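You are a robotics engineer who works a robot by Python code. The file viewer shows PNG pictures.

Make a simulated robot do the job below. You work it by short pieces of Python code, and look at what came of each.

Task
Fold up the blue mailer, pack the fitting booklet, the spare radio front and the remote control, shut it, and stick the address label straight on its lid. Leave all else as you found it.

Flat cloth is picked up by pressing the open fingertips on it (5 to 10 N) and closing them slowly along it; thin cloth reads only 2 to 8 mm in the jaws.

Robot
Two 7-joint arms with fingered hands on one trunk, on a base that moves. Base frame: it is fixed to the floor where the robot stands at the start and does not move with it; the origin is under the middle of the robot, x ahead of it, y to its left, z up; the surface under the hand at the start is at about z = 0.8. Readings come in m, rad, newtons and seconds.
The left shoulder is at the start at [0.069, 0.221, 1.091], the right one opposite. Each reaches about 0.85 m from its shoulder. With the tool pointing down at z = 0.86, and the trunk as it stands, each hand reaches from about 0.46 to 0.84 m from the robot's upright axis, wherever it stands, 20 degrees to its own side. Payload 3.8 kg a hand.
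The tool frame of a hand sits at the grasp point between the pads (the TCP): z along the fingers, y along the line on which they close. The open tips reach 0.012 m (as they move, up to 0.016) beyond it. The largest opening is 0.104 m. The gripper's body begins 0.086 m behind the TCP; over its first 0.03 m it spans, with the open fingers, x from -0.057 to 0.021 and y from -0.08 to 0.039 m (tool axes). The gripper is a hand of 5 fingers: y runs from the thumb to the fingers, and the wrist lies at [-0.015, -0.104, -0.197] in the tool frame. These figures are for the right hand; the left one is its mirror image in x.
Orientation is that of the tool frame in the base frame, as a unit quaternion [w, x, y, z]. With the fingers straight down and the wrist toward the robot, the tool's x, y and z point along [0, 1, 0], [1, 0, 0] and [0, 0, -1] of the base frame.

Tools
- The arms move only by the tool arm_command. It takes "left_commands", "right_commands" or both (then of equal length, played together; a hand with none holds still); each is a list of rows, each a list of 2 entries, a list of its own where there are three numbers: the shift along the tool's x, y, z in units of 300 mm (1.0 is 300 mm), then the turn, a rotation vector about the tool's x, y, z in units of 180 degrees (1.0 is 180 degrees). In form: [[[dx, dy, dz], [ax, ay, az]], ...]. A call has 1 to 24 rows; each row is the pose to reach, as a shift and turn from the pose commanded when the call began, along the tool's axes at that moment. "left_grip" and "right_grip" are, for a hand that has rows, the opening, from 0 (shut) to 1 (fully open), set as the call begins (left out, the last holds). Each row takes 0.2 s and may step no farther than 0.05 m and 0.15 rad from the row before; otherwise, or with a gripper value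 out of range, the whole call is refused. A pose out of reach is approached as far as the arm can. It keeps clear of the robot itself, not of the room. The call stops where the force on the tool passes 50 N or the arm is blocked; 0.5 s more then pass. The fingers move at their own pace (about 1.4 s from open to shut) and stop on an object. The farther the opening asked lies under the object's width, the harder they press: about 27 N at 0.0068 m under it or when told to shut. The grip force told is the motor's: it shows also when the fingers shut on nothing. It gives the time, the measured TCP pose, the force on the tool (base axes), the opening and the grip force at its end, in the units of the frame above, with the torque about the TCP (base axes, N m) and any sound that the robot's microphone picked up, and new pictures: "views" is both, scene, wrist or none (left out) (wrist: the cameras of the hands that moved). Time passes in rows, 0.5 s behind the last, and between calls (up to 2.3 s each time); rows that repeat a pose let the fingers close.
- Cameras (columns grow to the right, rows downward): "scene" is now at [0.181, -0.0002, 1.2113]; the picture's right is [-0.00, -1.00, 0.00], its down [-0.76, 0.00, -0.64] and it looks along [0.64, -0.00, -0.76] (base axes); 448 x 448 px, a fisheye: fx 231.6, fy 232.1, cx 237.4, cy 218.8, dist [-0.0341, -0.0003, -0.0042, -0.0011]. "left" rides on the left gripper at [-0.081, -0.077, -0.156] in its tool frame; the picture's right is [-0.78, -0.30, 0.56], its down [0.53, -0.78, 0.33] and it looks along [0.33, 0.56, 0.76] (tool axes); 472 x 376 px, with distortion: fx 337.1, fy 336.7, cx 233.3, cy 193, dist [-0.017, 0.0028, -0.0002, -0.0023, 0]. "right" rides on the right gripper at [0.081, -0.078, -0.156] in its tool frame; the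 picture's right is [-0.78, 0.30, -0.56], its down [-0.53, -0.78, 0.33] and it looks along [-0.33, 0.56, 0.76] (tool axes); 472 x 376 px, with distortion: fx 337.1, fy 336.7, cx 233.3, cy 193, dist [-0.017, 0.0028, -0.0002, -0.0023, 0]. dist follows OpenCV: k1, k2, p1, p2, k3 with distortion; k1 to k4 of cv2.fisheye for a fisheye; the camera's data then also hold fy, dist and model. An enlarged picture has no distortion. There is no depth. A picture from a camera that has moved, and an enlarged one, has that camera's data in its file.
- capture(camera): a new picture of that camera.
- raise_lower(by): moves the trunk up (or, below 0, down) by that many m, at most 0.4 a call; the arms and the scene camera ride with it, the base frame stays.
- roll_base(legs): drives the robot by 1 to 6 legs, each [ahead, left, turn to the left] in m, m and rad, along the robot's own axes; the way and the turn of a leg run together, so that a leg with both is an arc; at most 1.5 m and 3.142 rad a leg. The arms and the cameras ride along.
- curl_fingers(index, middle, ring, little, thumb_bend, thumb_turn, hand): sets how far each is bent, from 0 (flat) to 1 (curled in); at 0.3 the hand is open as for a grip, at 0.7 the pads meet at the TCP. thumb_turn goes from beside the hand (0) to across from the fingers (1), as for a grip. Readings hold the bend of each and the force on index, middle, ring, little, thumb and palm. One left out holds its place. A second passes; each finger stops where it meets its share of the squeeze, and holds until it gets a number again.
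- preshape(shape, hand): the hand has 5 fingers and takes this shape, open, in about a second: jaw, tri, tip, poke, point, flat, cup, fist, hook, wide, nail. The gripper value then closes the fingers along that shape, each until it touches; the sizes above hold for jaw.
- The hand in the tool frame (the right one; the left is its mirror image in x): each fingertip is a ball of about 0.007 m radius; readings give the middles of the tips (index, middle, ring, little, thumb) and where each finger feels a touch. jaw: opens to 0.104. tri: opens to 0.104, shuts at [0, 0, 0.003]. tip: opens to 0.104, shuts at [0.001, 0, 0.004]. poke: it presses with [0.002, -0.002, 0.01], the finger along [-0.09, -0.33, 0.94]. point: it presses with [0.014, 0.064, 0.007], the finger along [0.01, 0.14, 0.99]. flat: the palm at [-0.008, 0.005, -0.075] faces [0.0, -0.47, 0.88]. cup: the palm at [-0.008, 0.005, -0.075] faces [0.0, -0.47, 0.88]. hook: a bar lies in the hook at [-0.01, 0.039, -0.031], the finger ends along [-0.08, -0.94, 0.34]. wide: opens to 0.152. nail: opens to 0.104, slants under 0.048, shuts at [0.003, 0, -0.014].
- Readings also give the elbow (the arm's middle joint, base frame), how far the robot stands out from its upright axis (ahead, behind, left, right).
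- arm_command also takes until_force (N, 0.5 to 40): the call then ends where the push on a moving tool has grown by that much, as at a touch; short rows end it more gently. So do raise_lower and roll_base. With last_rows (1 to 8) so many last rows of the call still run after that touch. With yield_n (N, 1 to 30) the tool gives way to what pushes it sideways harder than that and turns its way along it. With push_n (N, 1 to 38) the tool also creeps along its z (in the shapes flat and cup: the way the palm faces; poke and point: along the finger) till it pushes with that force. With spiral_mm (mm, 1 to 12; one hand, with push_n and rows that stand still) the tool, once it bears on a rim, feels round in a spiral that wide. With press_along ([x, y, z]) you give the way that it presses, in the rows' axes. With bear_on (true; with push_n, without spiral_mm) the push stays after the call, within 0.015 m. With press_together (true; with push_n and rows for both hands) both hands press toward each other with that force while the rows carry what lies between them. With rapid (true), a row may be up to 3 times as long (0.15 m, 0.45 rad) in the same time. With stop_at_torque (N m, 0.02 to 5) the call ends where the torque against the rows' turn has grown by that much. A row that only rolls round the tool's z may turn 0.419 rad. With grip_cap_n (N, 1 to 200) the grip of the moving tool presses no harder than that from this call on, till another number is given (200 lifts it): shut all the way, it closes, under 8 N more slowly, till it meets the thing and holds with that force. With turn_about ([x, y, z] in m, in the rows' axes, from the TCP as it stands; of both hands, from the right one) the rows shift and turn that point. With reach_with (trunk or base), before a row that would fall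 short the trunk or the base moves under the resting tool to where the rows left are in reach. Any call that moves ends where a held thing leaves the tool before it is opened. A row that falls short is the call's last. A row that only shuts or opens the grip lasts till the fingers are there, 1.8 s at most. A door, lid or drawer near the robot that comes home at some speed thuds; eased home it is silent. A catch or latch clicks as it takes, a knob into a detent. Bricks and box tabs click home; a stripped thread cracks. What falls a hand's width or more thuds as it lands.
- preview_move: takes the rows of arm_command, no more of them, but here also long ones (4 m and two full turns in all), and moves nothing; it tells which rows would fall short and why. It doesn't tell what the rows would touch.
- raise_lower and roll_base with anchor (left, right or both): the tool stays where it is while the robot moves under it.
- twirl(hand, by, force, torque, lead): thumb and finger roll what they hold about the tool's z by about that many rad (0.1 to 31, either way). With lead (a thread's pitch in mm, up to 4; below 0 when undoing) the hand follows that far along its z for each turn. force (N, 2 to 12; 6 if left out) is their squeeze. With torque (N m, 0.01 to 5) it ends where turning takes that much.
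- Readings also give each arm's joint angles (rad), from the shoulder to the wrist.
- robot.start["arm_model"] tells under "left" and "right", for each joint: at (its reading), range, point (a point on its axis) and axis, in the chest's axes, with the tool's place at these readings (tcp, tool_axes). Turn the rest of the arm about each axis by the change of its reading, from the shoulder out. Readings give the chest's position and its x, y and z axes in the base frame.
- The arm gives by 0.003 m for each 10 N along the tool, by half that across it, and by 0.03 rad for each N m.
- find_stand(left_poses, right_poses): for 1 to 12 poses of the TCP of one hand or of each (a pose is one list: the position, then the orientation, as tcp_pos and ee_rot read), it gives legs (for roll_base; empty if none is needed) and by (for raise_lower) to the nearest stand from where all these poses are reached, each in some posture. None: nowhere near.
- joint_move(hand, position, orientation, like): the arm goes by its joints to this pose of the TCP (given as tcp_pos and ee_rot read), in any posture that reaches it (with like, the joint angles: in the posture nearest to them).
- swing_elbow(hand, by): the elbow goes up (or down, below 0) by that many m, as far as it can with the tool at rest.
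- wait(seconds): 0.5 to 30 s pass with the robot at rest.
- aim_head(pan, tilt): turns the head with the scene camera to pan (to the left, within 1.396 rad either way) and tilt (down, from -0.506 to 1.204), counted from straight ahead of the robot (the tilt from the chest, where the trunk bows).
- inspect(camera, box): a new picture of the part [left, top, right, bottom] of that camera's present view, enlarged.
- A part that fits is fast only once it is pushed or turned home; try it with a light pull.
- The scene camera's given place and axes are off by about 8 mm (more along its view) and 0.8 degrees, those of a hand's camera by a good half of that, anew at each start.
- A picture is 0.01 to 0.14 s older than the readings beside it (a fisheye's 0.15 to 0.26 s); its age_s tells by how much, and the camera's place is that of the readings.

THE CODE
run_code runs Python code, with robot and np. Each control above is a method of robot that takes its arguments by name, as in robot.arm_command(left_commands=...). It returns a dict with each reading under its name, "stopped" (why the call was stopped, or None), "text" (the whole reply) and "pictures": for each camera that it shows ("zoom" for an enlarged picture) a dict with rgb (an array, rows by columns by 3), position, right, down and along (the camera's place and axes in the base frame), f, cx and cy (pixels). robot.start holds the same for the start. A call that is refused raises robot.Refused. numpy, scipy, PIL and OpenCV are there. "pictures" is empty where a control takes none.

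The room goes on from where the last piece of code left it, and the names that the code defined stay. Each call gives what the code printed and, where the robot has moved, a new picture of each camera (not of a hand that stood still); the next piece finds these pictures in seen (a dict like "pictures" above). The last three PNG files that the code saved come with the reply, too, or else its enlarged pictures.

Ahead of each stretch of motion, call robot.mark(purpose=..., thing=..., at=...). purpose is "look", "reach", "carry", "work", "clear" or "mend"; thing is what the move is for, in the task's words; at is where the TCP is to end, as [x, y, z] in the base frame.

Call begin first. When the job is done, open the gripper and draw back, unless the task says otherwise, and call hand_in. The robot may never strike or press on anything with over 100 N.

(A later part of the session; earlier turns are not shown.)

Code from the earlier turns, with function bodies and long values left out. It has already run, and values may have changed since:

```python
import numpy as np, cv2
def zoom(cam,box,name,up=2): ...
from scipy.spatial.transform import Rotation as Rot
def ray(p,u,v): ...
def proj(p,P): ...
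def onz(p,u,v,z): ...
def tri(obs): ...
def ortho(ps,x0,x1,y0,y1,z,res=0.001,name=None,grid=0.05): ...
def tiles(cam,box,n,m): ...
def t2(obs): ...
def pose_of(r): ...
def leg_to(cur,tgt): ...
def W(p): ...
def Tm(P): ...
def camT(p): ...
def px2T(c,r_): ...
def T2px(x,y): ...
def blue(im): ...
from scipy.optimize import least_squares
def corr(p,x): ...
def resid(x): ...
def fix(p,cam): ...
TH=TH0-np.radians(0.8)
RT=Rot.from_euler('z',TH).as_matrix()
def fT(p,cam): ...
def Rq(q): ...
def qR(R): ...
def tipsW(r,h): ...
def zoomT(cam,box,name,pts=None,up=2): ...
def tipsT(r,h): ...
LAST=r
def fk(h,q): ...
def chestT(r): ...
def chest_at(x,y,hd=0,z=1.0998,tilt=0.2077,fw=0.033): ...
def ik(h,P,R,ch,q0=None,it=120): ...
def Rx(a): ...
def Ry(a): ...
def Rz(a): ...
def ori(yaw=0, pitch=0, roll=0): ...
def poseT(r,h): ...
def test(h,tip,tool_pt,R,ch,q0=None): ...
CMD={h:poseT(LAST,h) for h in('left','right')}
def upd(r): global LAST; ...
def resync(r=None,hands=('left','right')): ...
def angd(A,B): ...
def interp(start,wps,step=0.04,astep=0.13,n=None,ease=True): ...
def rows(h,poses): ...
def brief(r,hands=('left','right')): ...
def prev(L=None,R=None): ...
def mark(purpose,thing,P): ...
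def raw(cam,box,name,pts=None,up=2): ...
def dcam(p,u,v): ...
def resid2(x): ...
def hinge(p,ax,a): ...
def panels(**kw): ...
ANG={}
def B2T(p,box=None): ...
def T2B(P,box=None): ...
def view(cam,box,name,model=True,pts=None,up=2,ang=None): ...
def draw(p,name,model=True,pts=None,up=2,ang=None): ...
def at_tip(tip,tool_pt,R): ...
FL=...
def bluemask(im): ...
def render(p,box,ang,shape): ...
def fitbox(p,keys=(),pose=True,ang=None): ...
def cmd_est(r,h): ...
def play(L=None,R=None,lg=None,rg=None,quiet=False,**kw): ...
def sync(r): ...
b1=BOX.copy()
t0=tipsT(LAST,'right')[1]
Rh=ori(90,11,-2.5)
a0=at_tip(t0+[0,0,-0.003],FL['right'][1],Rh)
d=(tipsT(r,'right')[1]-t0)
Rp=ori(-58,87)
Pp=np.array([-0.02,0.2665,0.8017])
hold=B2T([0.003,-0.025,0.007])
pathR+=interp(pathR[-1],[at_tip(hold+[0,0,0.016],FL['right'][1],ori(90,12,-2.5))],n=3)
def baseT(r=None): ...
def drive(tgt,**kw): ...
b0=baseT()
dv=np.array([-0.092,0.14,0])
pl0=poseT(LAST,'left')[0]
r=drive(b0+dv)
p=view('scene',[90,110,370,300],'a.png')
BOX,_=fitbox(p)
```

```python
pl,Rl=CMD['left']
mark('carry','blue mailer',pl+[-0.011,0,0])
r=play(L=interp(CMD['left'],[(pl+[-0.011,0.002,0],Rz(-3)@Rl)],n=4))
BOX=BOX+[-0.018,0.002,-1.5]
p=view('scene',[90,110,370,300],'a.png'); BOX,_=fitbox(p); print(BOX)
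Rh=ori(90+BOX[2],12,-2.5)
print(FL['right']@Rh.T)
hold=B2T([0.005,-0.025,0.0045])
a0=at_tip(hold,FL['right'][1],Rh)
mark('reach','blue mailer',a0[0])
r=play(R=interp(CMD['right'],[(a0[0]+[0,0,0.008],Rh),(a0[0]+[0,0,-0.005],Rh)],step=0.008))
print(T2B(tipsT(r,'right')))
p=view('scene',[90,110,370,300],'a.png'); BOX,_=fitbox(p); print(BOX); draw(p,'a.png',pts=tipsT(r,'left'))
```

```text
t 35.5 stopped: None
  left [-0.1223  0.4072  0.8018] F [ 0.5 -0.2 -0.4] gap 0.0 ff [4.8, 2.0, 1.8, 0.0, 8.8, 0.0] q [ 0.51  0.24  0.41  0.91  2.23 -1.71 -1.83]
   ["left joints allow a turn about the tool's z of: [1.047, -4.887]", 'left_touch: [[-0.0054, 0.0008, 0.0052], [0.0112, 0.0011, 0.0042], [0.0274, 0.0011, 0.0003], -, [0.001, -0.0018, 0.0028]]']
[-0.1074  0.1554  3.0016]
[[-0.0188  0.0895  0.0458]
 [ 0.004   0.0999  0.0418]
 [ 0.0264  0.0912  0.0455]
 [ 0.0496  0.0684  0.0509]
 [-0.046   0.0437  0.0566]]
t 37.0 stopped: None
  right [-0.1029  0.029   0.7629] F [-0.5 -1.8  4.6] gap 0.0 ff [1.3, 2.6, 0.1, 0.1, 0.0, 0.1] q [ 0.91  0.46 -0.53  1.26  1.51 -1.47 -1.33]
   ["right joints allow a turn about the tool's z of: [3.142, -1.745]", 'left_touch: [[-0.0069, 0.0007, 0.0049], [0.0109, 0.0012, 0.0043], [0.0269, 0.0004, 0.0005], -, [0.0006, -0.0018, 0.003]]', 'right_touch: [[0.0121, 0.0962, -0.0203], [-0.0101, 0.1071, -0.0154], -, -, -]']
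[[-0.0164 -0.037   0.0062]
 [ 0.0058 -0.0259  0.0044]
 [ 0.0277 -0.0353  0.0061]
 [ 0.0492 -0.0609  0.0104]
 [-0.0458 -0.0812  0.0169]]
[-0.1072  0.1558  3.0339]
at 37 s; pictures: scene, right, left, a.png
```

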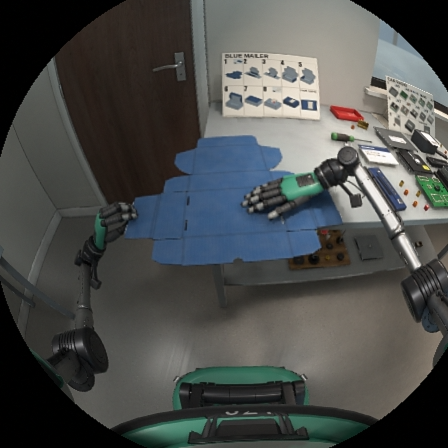

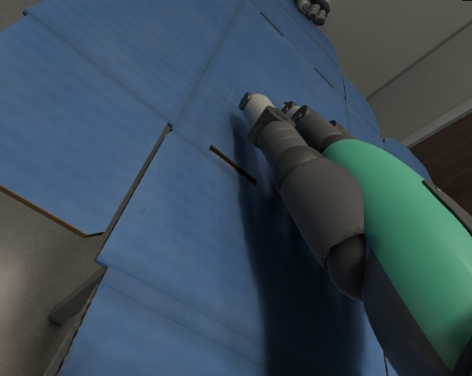

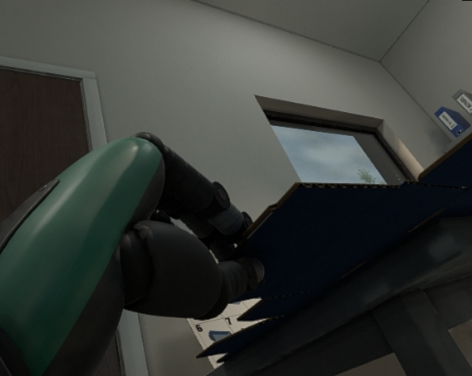

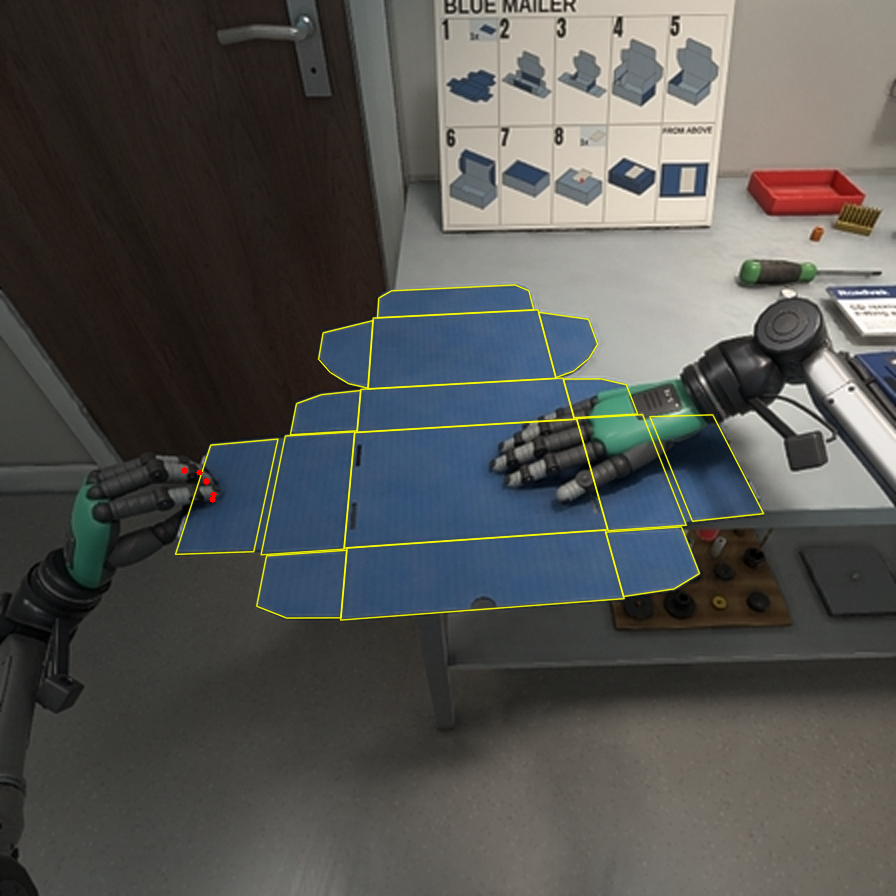

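```python
pl,Rl=CMD['left']
tg=pl-Rl[:,2]*0.055+[-0.01,0,0]
mark('clear','blue mailer',tg)
r=play(L=[(pl,Rl)]*2+interp(CMD['left'],[(tg,Rl)],step=0.025),R=interp(CMD['right'],[(CMD['right'][0]+[0,0,-0.003],Rh)],n=2),lg=0.6,grip_cap_n=200)
r=robot.preshape(shape='flat',hand='left'); upd(r)
def tippath(h,tp,wps,start=None,**kw):
    p,R=start or CMD[h]
    ps=interp((p+R@np.array(tp),R),wps,**kw)
    return [(P-R_@np.array(tp),R_) for P,R_ in ps]
def oriB(yaw=0,pitch=0,roll=0): return ori(yaw+BOX[2],pitch,roll)
def chk(h,path,start=None):
    q=LAST[h+'_joint angles']; ch=chestT(LAST); pv=start or CMD[h]; ms=ma=me=0
    for P,R_ in path:
        q,e_,pts_=ik(h,P,R_,ch,q); me=max(me,e_); ms=max(ms,np.linalg.norm(P-pv[0])); ma=max(ma,angd(R_,pv[1])); pv=(P,R_)
    print(h,len(path),'rows; max step %.3f ang %.3f ikerr %.4f'%(ms,ma,me),'q',np.round(q,2),'elbow',np.round(pts_[3],2),'wrist',np.round(pts_[5],2))
ML=FL['left'][1]
def farc(th,rho=0.055,n=0.011,y=0.04):
    t=np.radians(th); return B2T([-0.0745-rho*np.cos(t)-n*np.sin(t),y,rho*np.sin(t)-n*np.cos(t)])
pathA=tippath('left',ML,[(B2T([-0.17,0.22,0.035]),oriB(-42,55)),(B2T([-0.172,0.09,-0.018]),oriB(-28,32)),(farc(-6),oriB(-25,30))],step=0.035,astep=0.11)
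chk('left',pathA); prev(L=pathA)
pathB=tippath('left',ML,[(farc(t),oriB(-25,30-t*0.12)) for t in range(0,111,10)],start=pathA[-1],step=0.012)
chk('left',pathA+pathB)
```

```text
off target left [ 0.002  -0.0028  0.001 ] 0.006
  off target right [0.0022 0.0012 0.0031] 0.008
t 39.2 stopped: None
  left [-0.1582  0.455   0.8059] F [-1.1 -0.   0.3] gap 0.0616 ff [0.0, 0.0, 0.0, 0.0, 0.0, 0.1] q [ 0.44  0.3   0.48  0.94  2.28 -1.78 -1.77]
  right [-0.1029  0.0317  0.7634] F [-0.1 -0.   8.4] gap 0.0963 ff [2.3, 5.6, 0.0, 0.0, 0.0, 0.0] q [ 0.9   0.46 -0.52  1.26  1.52 -1.47 -1.34]
   ["left joints allow a turn about the tool's z of: [0.524, -3.665]", "right joints allow a turn about the tool's z of: [3.142, -1.745]", 'right_touch: [[0.0126, 0.095, -0.0189], [-0.0092, 0.106, -0.0148], -, -, -]']
left 14 rows; max step 0.033 ang 0.105 ikerr 0.0003 q [-0.8  -0.38 -0.19  2.38  0.72 -0.55 -1.24] elbow [-0.8   0.26  0.92] wrist [-0.49  0.29  0.83]
every row is in reach
left fingertips at the last pose, as now bent (base frame): [[0.392, 0.783, 0.784], [0.414, 0.794, 0.782], [0.419, 0.817, 0.782], [0.413, 0.849, 0.779], [0.332, 0.783, 0.783]]
left 25 rows; max step 0.033 ang 0.105 ikerr 0.0365 q [-0.29 -0.38 -0.29  2.49 -0.08 -1.19 -0.5 ] elbow [-0.7   0.26  0.84] wrist [-0.39  0.28  0.96]
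at 40 s; pictures: scene, right, left
```

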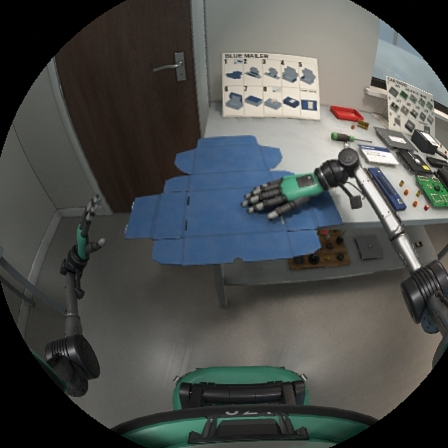

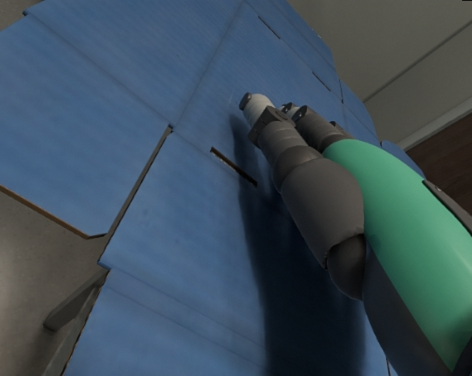

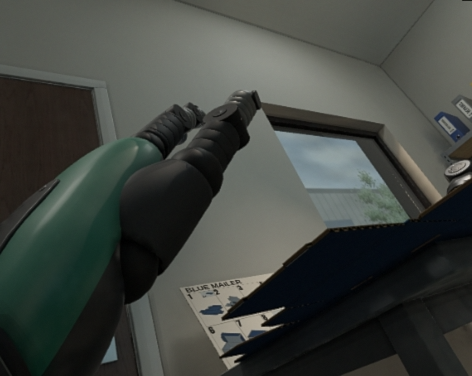

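```python
RG=FL['left'][2]
pathA=tippath('left',RG,[(B2T([-0.175,0.23,0.035]),oriB(-48,55)),(B2T([-0.172,0.10,-0.018]),oriB(-37,32)),(farc(-7,y=0.05),oriB(-35,30))],step=0.035,astep=0.11)
pathB=tippath('left',RG,[(farc(t,y=0.05),oriB(-35,30-t*0.03)) for t in range(0,111,10)],start=pathA[-1],step=0.011)
chk('left',pathA); chk('left',pathA+pathB); prev(L=pathA+pathB)
mark('reach','front wall of the blue mailer',pathA[-1][0])
r=play(L=pathA); print(T2B(tipsT(r,'left')))
p=view('scene',[90,130,370,340],'a.png',pts=tipsT(r,'left'))
```

```text
left 14 rows; max step 0.033 ang 0.101 ikerr 0.0002 q [-0.7  -0.38 -0.08  2.38  0.82 -0.79 -1.32] elbow [-0.79  0.26  0.9 ] wrist [-0.47  0.32  0.83]
left 26 rows; max step 0.033 ang 0.101 ikerr 0.0163 q [-0.39 -0.38 -0.12  2.49  0.4  -1.08 -0.87] elbow [-0.72  0.26  0.85] wrist [-0.4   0.32  0.92]
left hand would fall short: row 10, 11, 12 (row 10: joint 4 at its end (1 is at the shoulder); short by 0.018 m and 0.017 rad; another posture of the arm reaches the last pose; with reach_with the robot looks for a place from which the rows are in reach)
left fingertips at the last pose, as now bent (base frame): [[0.444, 0.761, 0.857], [0.467, 0.769, 0.854], [0.476, 0.79, 0.855], [0.476, 0.823, 0.853], [0.385, 0.772, 0.859]]
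  off target left [-0.0026  0.0024 -0.0008] 0.006
t 43.4 stopped: None
  left [-0.3184  0.2113  0.7151] F [ 0.1 -0.1  0.7] gap 0.0 ff [0.1, 0.0, 0.1, 0.1, 0.2, 0.0] q [-0.64  0.07 -0.18  2.38  0.64 -0.51 -0.81]
   ["left joints allow a turn about the tool's z of: [5.236, -0.175]", 'right_touch: [[0.0125, 0.0945, -0.0187], [-0.0105, 0.1046, -0.0146], -, -, -]']
[[-0.1558  0.0173 -0.0226]
 [-0.1344  0.0287 -0.0172]
 [-0.1286  0.0511 -0.0188]
 [-0.1373  0.0851 -0.02  ]
 [-0.2092  0.0185 -0.0191]]
at 43 s; pictures: scene, left, a.png
```

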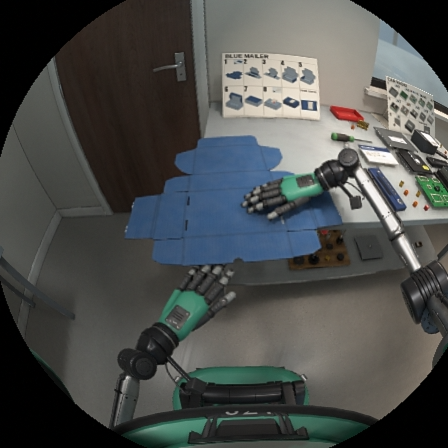

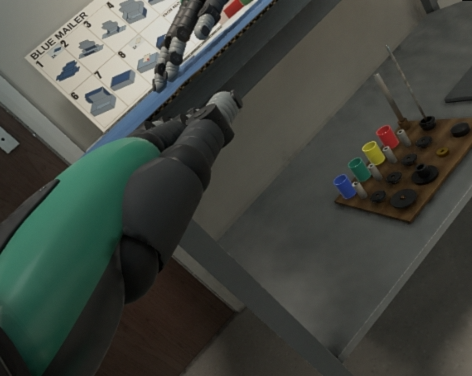

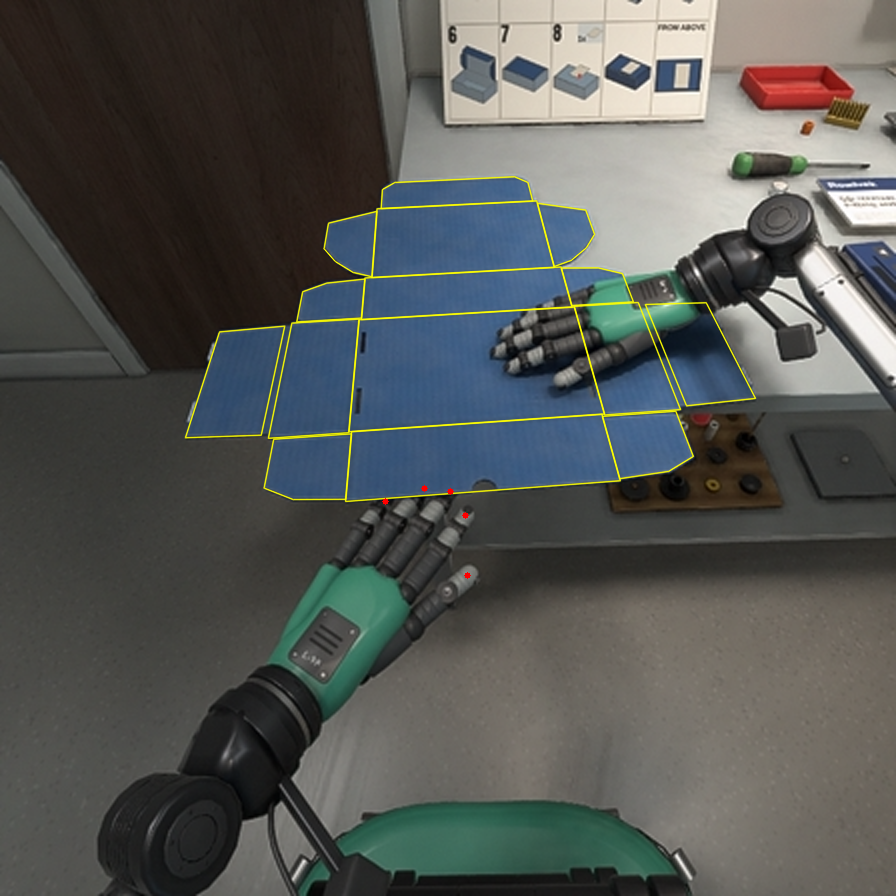

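```python
pathB=tippath('left',RG,[(farc(t,y=0.05),oriB(-35-t*0.03,30+min(t,70)*0.16)) for t in range(0,111,10)],step=0.011)
chk('left',pathB); prev(L=pathB)
```

```text
left 12 rows; max step 0.011 ang 0.031 ikerr 0.0002 q [-0.37  0.18 -0.15  2.33  0.85 -0.51 -0.79] elbow [-0.72  0.42  0.83] wrist [-0.4   0.34  0.86]
every row is in reach
left fingertips at the last pose, as now bent (base frame): [[0.444, 0.759, 0.856], [0.467, 0.766, 0.863], [0.478, 0.786, 0.861], [0.48, 0.82, 0.854], [0.393, 0.775, 0.851]]
at 43 s; pictures: scene
```

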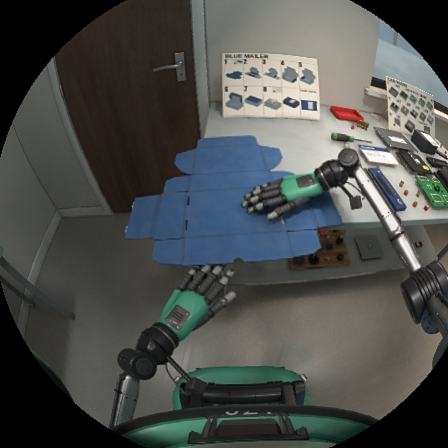

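```python
mark('work','front wall of the blue mailer',pathB[-1][0])
r=play(L=pathB+[pathB[-1]]*2); brief(r,('right',)); print(T2B(tipsT(r,'left')), r.get('left_mean force'))
ANG['f']=110
p=view('scene',[110,130,370,310],'a.png',pts=tipsT(r,'left'))
draw(fT(robot.capture(camera='right')['pictures']['right'],'right'),'b.png',pts=tipsT(r,'left'))
```

```text
off target left [ 0.0017 -0.0045  0.0041] 0.012
t 46.7 stopped: None
  left [-0.2403  0.2035  0.7811] F [-3.2 -1.   1.8] gap 0.0 ff [0.0, 0.0, 4.6, 0.0, 0.1, 0.0] q [-0.34  0.3  -0.2   2.33  0.78 -0.41 -0.64]
   ["left joints allow a turn about the tool's z of: [5.061, -0.175]", 'left_touch: [-, -, [0.0351, 0.1033, -0.023], -, -]', 'right_touch: [-, [-0.0112, 0.1053, -0.0154], -, -, -]']
t 46.7 stopped: None
  right [-0.1011  0.0312  0.7646] F [5.4 1.4 8. ] gap 0.0 ff [0.1, 7.6, 0.0, 0.0, 0.0, 0.0] q [ 0.9   0.46 -0.52  1.27  1.52 -1.46 -1.32]
   ["left joints allow a turn about the tool's z of: [5.061, -0.175]", 'left_touch: [-, -, [0.0351, 0.1033, -0.023], -, -]', 'right_touch: [-, [-0.0112, 0.1053, -0.0154], -, -, -]']
[[-0.0943  0.0117  0.0572]
 [-0.0728  0.0227  0.0627]
 [-0.066   0.0446  0.0636]
 [-0.0717  0.0783  0.0551]
 [-0.1472  0.0161  0.0506]] [-3.3, 0.77, 0.74]
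at 47 s; pictures: scene, right, left, a.png, b.png
```

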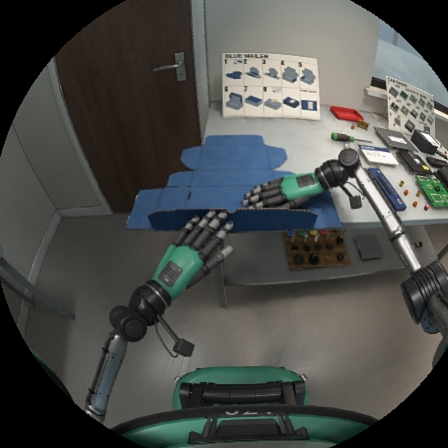

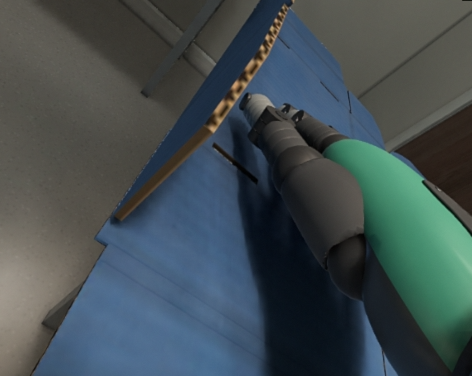

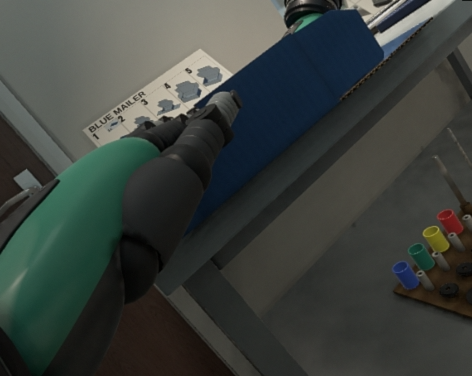

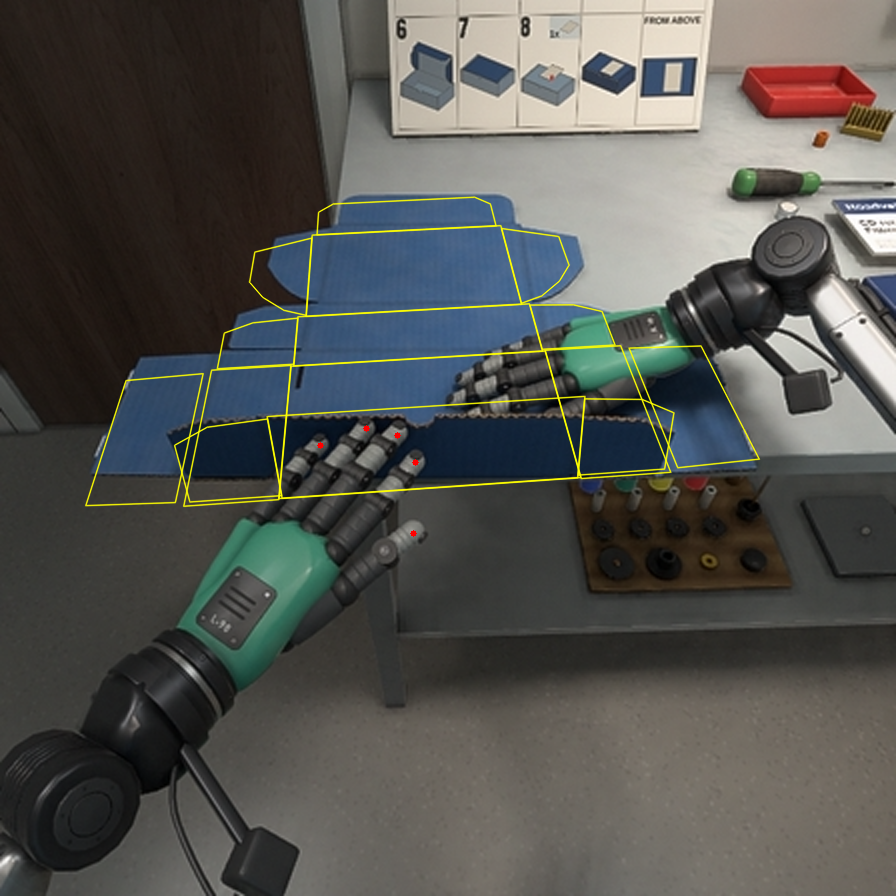

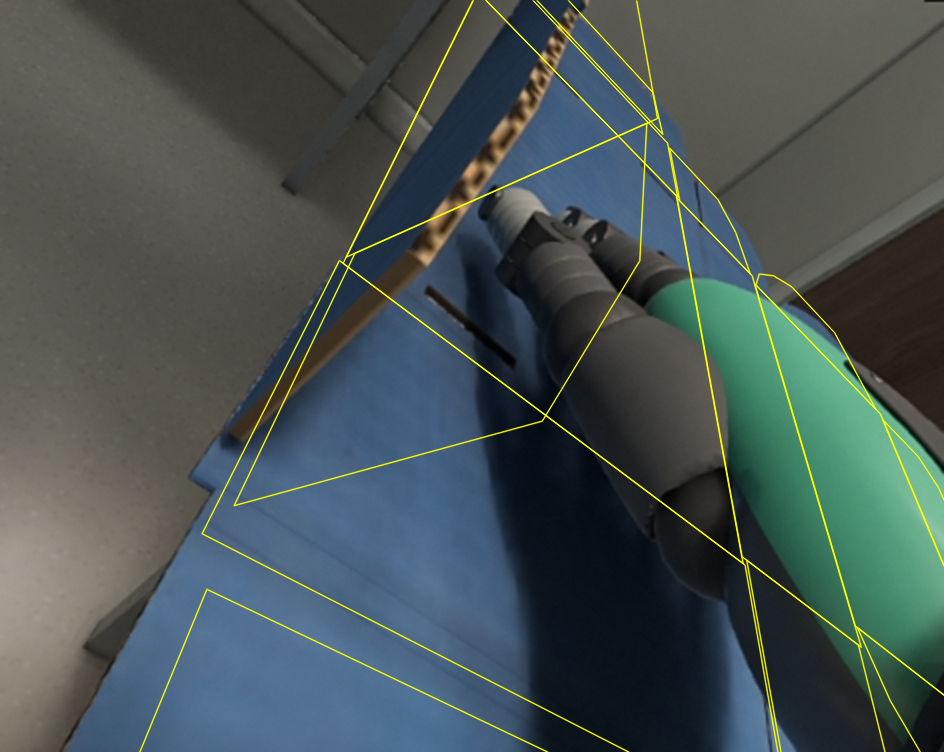

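```python
pr_=fT(robot.capture(camera='right')['pictures']['right'],'right')
BOX=BOX+[0.006,0,-3]; ANG['f']=95
BOX,_=fitbox(p); print(BOX)
def fitpts(ob,keys,pose=False,ang=None):
    # ob: list of (picture,u,v (in 2x pixels),panel,corner index)
    ang=dict(ANG if ang is None else ang)
    def f(x):
        a=dict(ang)
        for i,k in enumerate(keys): a[k]=x[3+i]
        b=x[:3] if pose else BOX
        PP=panels(**a); out=[]
        for pic,u,v,n,i in ob:
            o,d=ray(pic,u/2-.5,v/2-.5); out+=list(np.cross(d,B2T(PP[n][i],b)-o)*1000)
        out+=list((x[:3]-BOX)*[10,10,0.05])
        return np.array(out)
    s=least_squares(f,np.r_[BOX,[ang.get(k,0) for k in keys]],x_scale=np.r_[.001,.001,.5,np.ones(len(keys))])
    print('res',np.round(np.linalg.norm(s.fun[:-3].reshape(-1,3),axis=1),1))
    for i,k in enumerate(keys): ang[k]=round(float(s.x[3+i]),1)
    return (s.x[:3] if pose else BOX),ang
b_,a_=fitpts([(pr_,430,265,'fr',2),(pr_,245,440,'fr',1),(p,168,433,'fl',2),(p,674,430,'fr',2)],['f'])
print(a_); ANG=a_
draw(p,'a.png',pts=tipsT(r,'left')); draw(pr_,'b.png')
print(T2B(tipsT(r,'left')),T2B(tipsT(r,'right')))
```

```text
[-0.0972  0.1572 -1.727 ]
res [0.6 3.7 1.1 0.5]
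{'f': 92.7}
[[-0.1049  0.0022  0.0572]
 [-0.0844  0.0149  0.0627]
 [-0.0794  0.0373  0.0636]
 [-0.0879  0.0704  0.0551]
 [-0.1581  0.0022  0.0506]] [[-0.0193 -0.0387  0.0078]
 [ 0.0026 -0.0272  0.0045]
 [ 0.0237 -0.0339  0.0096]
 [ 0.0473 -0.0593  0.014 ]
 [-0.0467 -0.0848  0.0193]]
at 47 s; pictures: a.png, b.png
```

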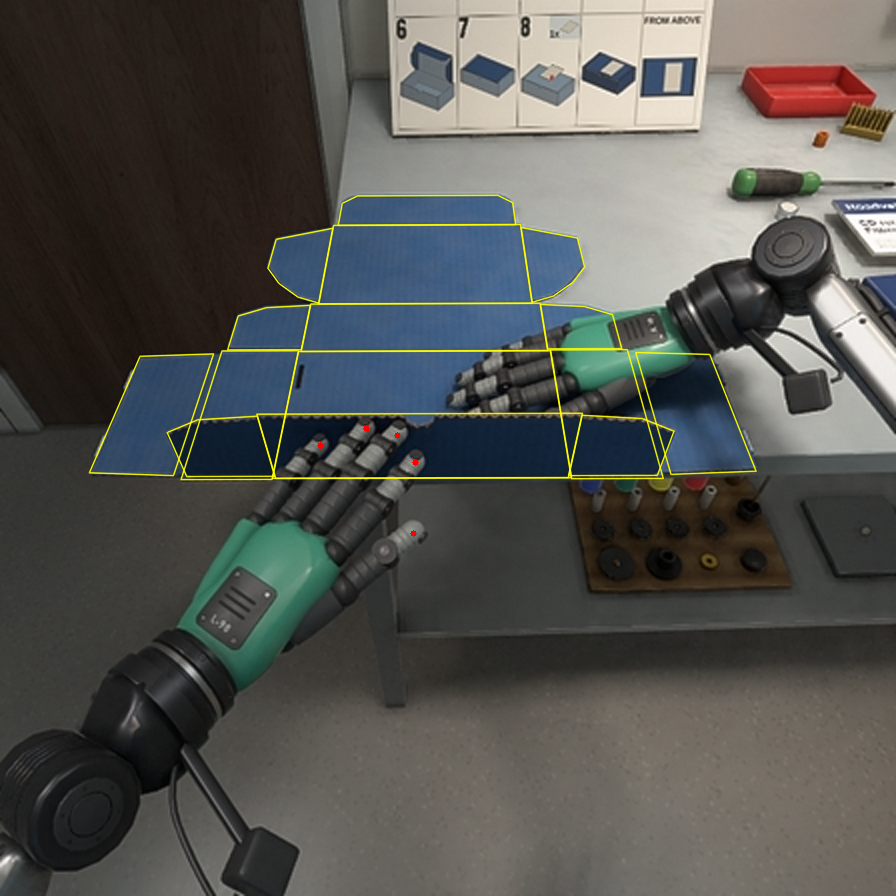

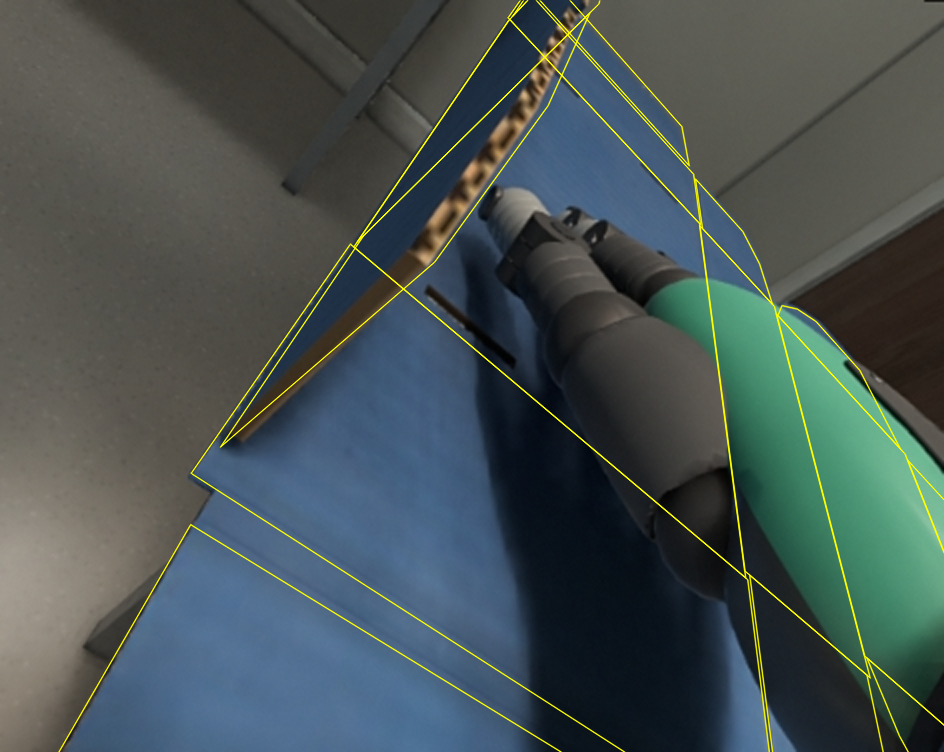

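```python
Rl=CMD['left'][1]
r=play(R=interp(CMD['right'],[(CMD['right'][0]+[0,0,-0.008],CMD['right'][1])],n=2))
pathC=tippath('left',RG,[(farc(t,rho=0.057,n=0.007,y=0.04),Rl) for t in (100,108,116)],step=0.007)
mark('work','front wall of the blue mailer',pathC[-1][0])
r=play(L=pathC+[pathC[-1]]*2); brief(r,('right',)); print(T2B(tipsT(r,'left')), r.get('left_mean force'))
ANG['f']=115
p=view('scene',[110,130,370,310],'a.png',pts=tipsT(r,'left'))
pr_=fT(robot.capture(camera='right')['pictures']['right'],'right'); draw(pr_,'b.png')
```

```text
t 47.6 stopped: None
  right [-0.1012  0.0301  0.7583] F [ 5.7  0.  13.3] gap 0.0959 ff [1.2, 11.1, 0.4, 0.1, 0.2, 0.0] q [ 0.89  0.46 -0.51  1.25  1.53 -1.45 -1.34]
   ["right joints allow a turn about the tool's z of: [3.142, -1.745]", 'left_touch: [-, -, [0.0358, 0.1031, -0.0261], -, -]', 'right_touch: [[0.012, 0.0966, -0.0213], [-0.0105, 0.106, -0.0165], [-0.0325, 0.0964, -0.0188], -, -]']
t 49.3 stopped: None
  left [-0.217   0.2052  0.7771] F [-1.5 -1.3  4.9] gap 0.0 ff [0.0, 0.1, 6.1, 0.1, 0.0, 0.0] q [-0.25  0.3  -0.21  2.26  0.79 -0.42 -0.63]
   ["left joints allow a turn about the tool's z of: [5.061, -0.175]", 'left_touch: [-, -, [0.0363, 0.1036, -0.0239], -, -]', 'right_touch: [[0.0123, 0.0955, -0.0202], [-0.0102, 0.1064, -0.0157], -, -, -]']
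t 49.3 stopped: None
  right [-0.1001  0.0303  0.76  ] F [ 4.6  0.1 12.9] gap 0.0 ff [2.5, 11.3, 0.1, 0.0, 0.0, 0.0] q [ 0.89  0.46 -0.51  1.25  1.53 -1.45 -1.35]
   ["left joints allow a turn about the tool's z of: [5.061, -0.175]", 'left_touch: [-, -, [0.0363, 0.1036, -0.0239], -, -]', 'right_touch: [[0.0123, 0.0955, -0.0202], [-0.0102, 0.1064, -0.0157], -, -, -]']
[[-0.0823  0.0044  0.0533]
 [-0.0618  0.017   0.059 ]
 [-0.0572  0.0411  0.061 ]
 [-0.0652  0.0725  0.0516]
 [-0.1354  0.0044  0.0465]] [-2.48, -0.31, 3.31]
at 49 s; pictures: scene, right, left, a.png, b.png
```

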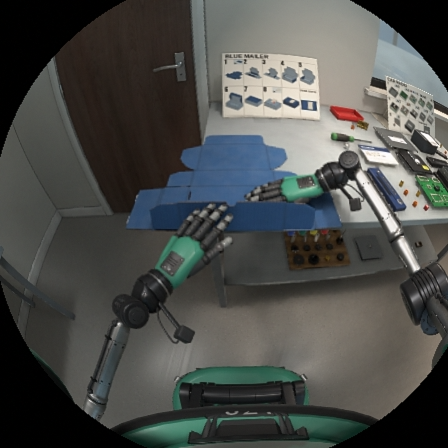

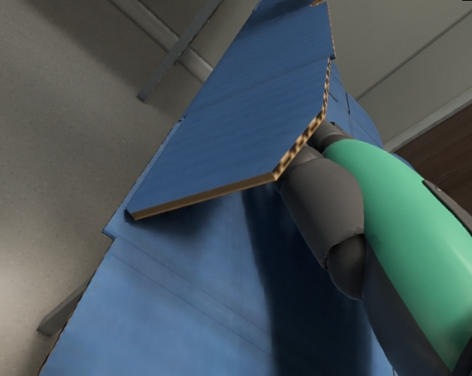

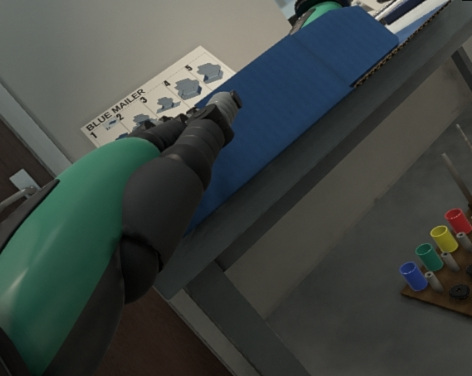

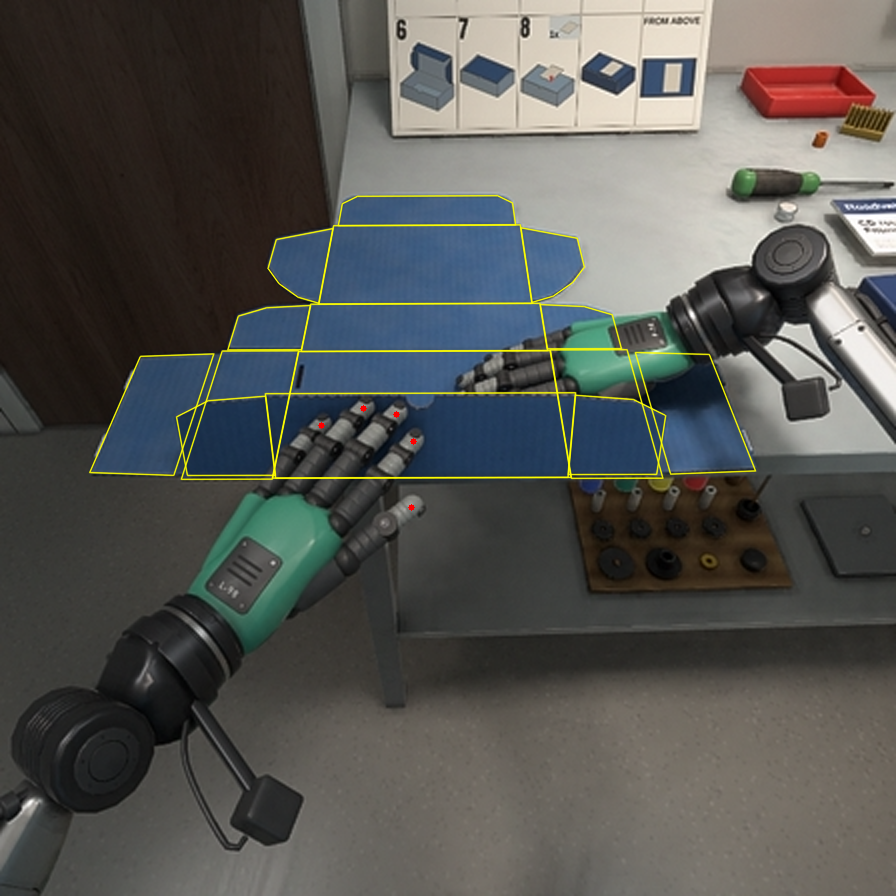

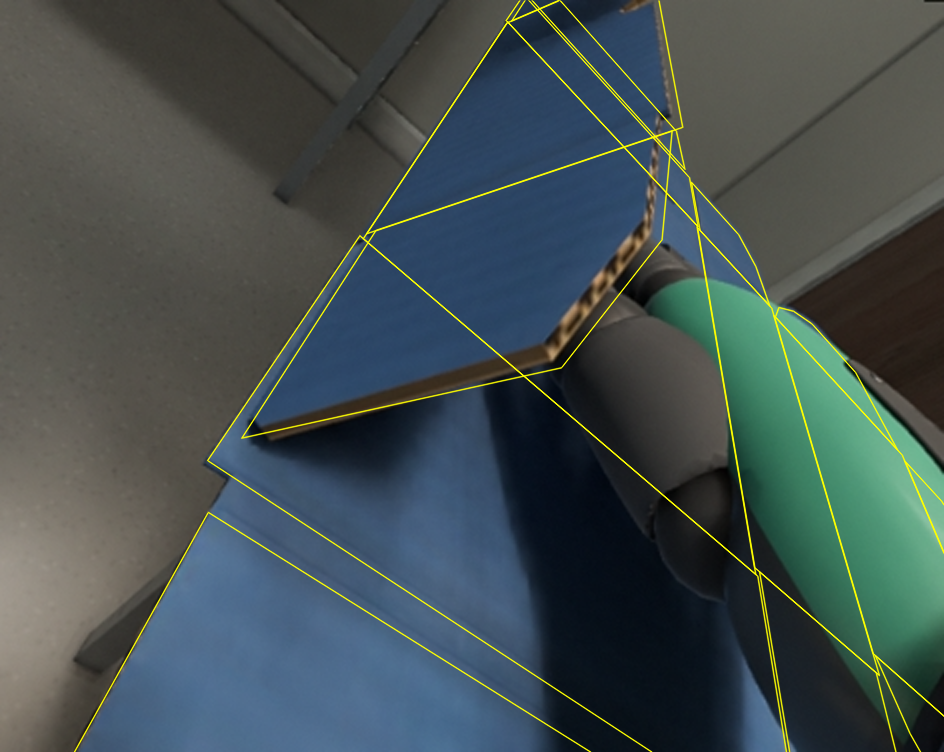

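```python
pathC=tippath('left',RG,[(B2T([-0.10,0.045,0.06]),Rl),(B2T([-0.135,0.06,0.06]),Rl)],step=0.02)
mark('clear','front wall of the blue mailer',pathC[-1][0])
r=play(L=pathC); brief(r,('right',))
ANG['f']=90
p=view('scene',[110,130,370,310],'a.png',pts=tipsT(r,'left'))
pr_=fT(robot.capture(camera='right')['pictures']['right'],'right'); draw(pr_,'b.png')
```

```text
off target left [-0.0031  0.0038 -0.0021] 0.005
t 50.8 stopped: None
  left [-0.2984  0.23    0.7784] F [-0.1 -0.4  0.6] gap 0.0 ff [0.0, 0.1, 0.0, 0.1, 0.2, 0.0] q [-0.59  0.47 -0.14  2.45  0.88 -0.26 -0.68]
   ["left joints allow a turn about the tool's z of: [0.524, -0.524]", 'right_touch: [[0.0126, 0.0929, -0.0192], [-0.0098, 0.1053, -0.015], [-0.0325, 0.0946, -0.0178], -, -]']
t 50.8 stopped: None
  right [-0.1024  0.0314  0.7605] F [ 2.9  1.9 14.6] gap 0.0963 ff [2.2, 12.2, 1.1, 0.0, 0.0, 0.0] q [ 0.89  0.46 -0.51  1.25  1.53 -1.45 -1.35]
   ["left joints allow a turn about the tool's z of: [0.524, -0.524]", 'right_touch: [[0.0126, 0.0929, -0.0192], [-0.0098, 0.1053, -0.015], [-0.0325, 0.0946, -0.0178], -, -]']
at 51 s; pictures: scene, right, left, a.png, b.png
```

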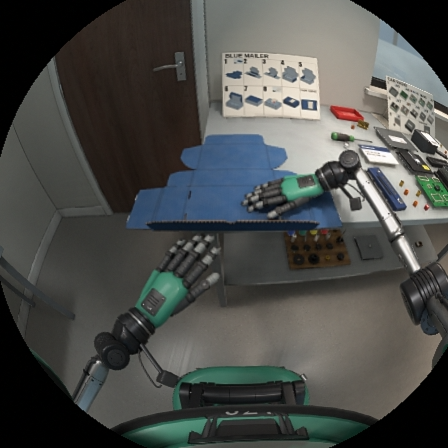

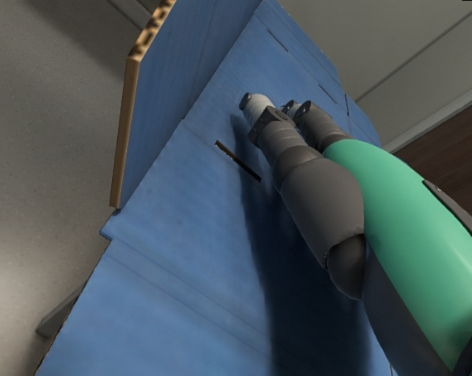

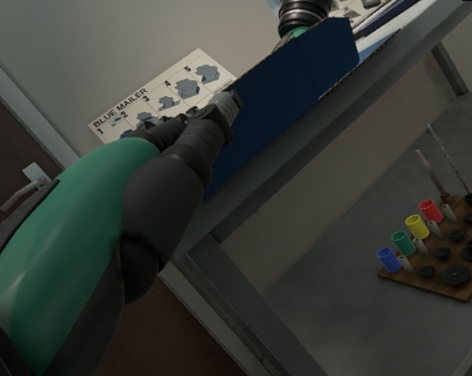

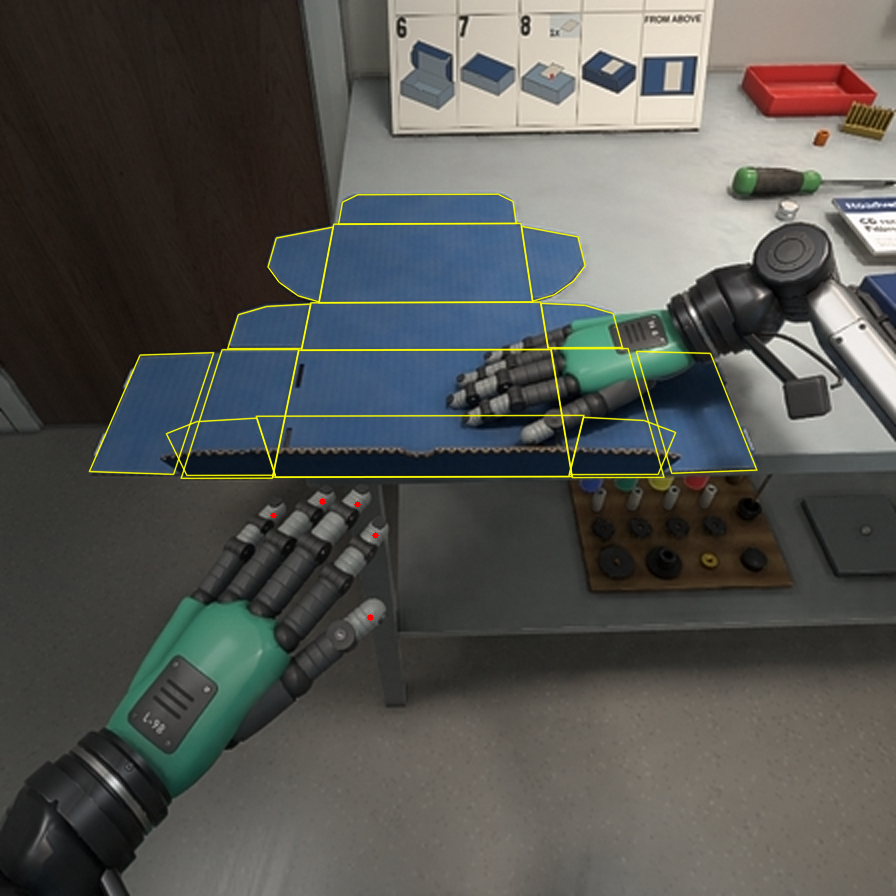

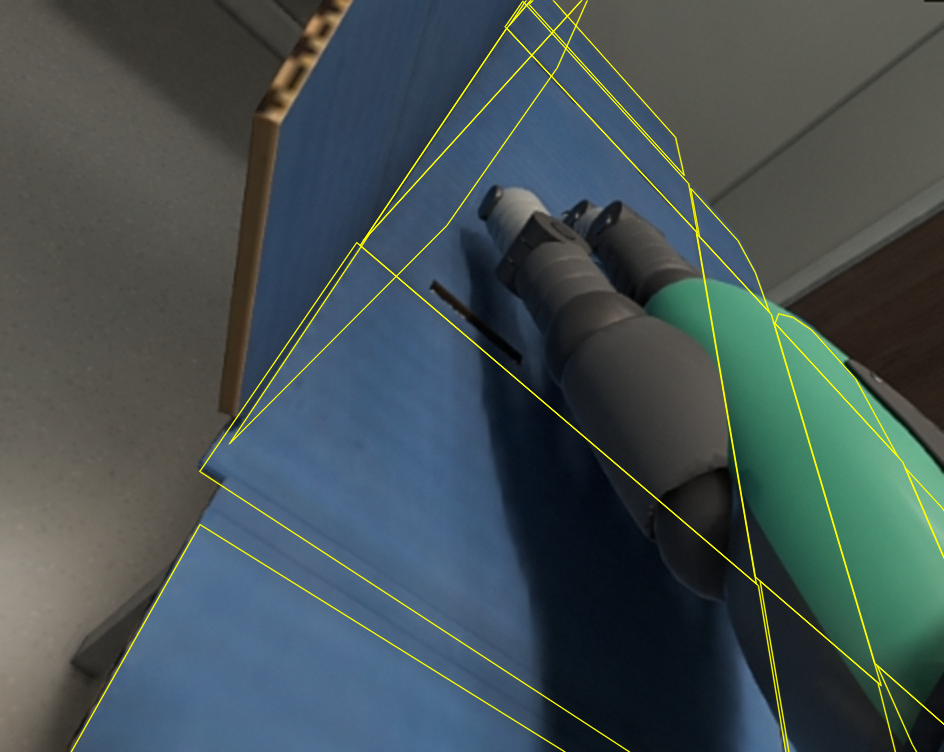

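```python
b_,a_=fitpts([(pr_,278,123,'fr',2),(p,161,457,'fl',2),(p,681,456,'fr',2)],['f']); print(a_); ANG=a_
```

```text
res [0.6 0.4 0.6]
{'f': 68.5}
at 51 s; pictures: none, as the robot has not moved
```

```python
Rh=oriB(90,12,-2.5); MR=FL['right'][1]
def holdpose(h,xy,depth,R=None):
    return at_tip(B2T([xy[0],xy[1],0.0045-depth]),FL[h][1],Rh if R is None else R)
pc=CMD['right']; print('cmd tip',T2B(pc[0]+pc[1]@MR))
pathR=[(pc[0]+[0,0,0.012],pc[1]),(pc[0]+[0.003,0,0.021],pc[1]),holdpose('right',(0.018,-0.027),-0.005),holdpose('right',(0.018,-0.027),0.006),holdpose('right',(0.018,-0.027),0.016)]
def farc2(t): return farc(t,rho=0.054,n=0.007,y=0.03)
pathL=tippath('left',RG,[(farc2(62),Rl)],n=5)
pathL+=tippath('left',RG,[(farc2(t),Rl if t<100 else oriB(-36,41-(t-100)*0.25)) for t in (70,80,90,100,110,120,130,137)],start=pathL[-1],step=0.009)
chk('left',pathL)
mark('work','front wall of the blue mailer',pathL[-1][0])
r=play(L=pathL+[pathL[-1]]*2,R=pathR); print(T2B(tipsT(r,'left')), r.get('left_mean force')); print(T2B(tipsT(r,'right')))
ANG['f']=135
p=view('scene',[110,130,370,310],'a.png',pts=tipsT(r,'left'))
pr_=fT(robot.capture(camera='right')['pictures']['right'],'right'); draw(pr_,'b.png')
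```

```text
cmd tip [-0.0014 -0.0256 -0.0078]
left 14 rows; max step 0.013 ang 0.042 ikerr 0.0003 q [-0.15  0.19 -0.18  2.28  0.62 -0.78 -0.5 ] elbow [-0.66  0.42  0.81] wrist [-0.35  0.33  0.89]
  off target right [0.     0.0016 0.0043] 0.01
t 54.5 stopped: None
  left [-0.2102  0.2032  0.7755] F [-2.9  0.6  1.4] gap 0.0 ff [0.0, 0.0, 3.3, 0.0, 0.0, 0.0] q [-0.14  0.24 -0.2   2.27  0.61 -0.74 -0.47]
  right [-0.0927  0.0313  0.7595] F [-2.1 -0.2 18.4] gap 0.0 ff [4.3, 13.1, 0.4, 0.0, 0.1, 0.1] q [ 0.88  0.45 -0.5   1.25  1.51 -1.4  -1.32]
   ["left joints allow a turn about the tool's z of: [5.061, -0.349]", "right joints allow a turn about the tool's z of: [3.316, -1.745]", 'left_touch: [-, -, [0.0355, 0.1039, -0.0243], -, -]', 'right_touch: [[0.0121, 0.0948, -0.02], [-0.0119, 0.106, -0.016], [-0.0318, 0.0961, -0.0163], -, -]']
[[-0.0653 -0.0073  0.0424]
 [-0.0445  0.0046  0.0444]
 [-0.0399  0.0264  0.0478]
 [-0.0464  0.0606  0.0432]
 [-0.1196 -0.0044  0.0417]] [-2.81, 1.6, 1.89]
[[-0.0069 -0.0384  0.0054]
 [ 0.018  -0.0274  0.0043]
 [ 0.0379 -0.0375  0.0068]
 [ 0.0616 -0.0635  0.0096]
 [-0.0362 -0.0831  0.0149]]
at 55 s; pictures: scene, right, left, a.png, b.png
```

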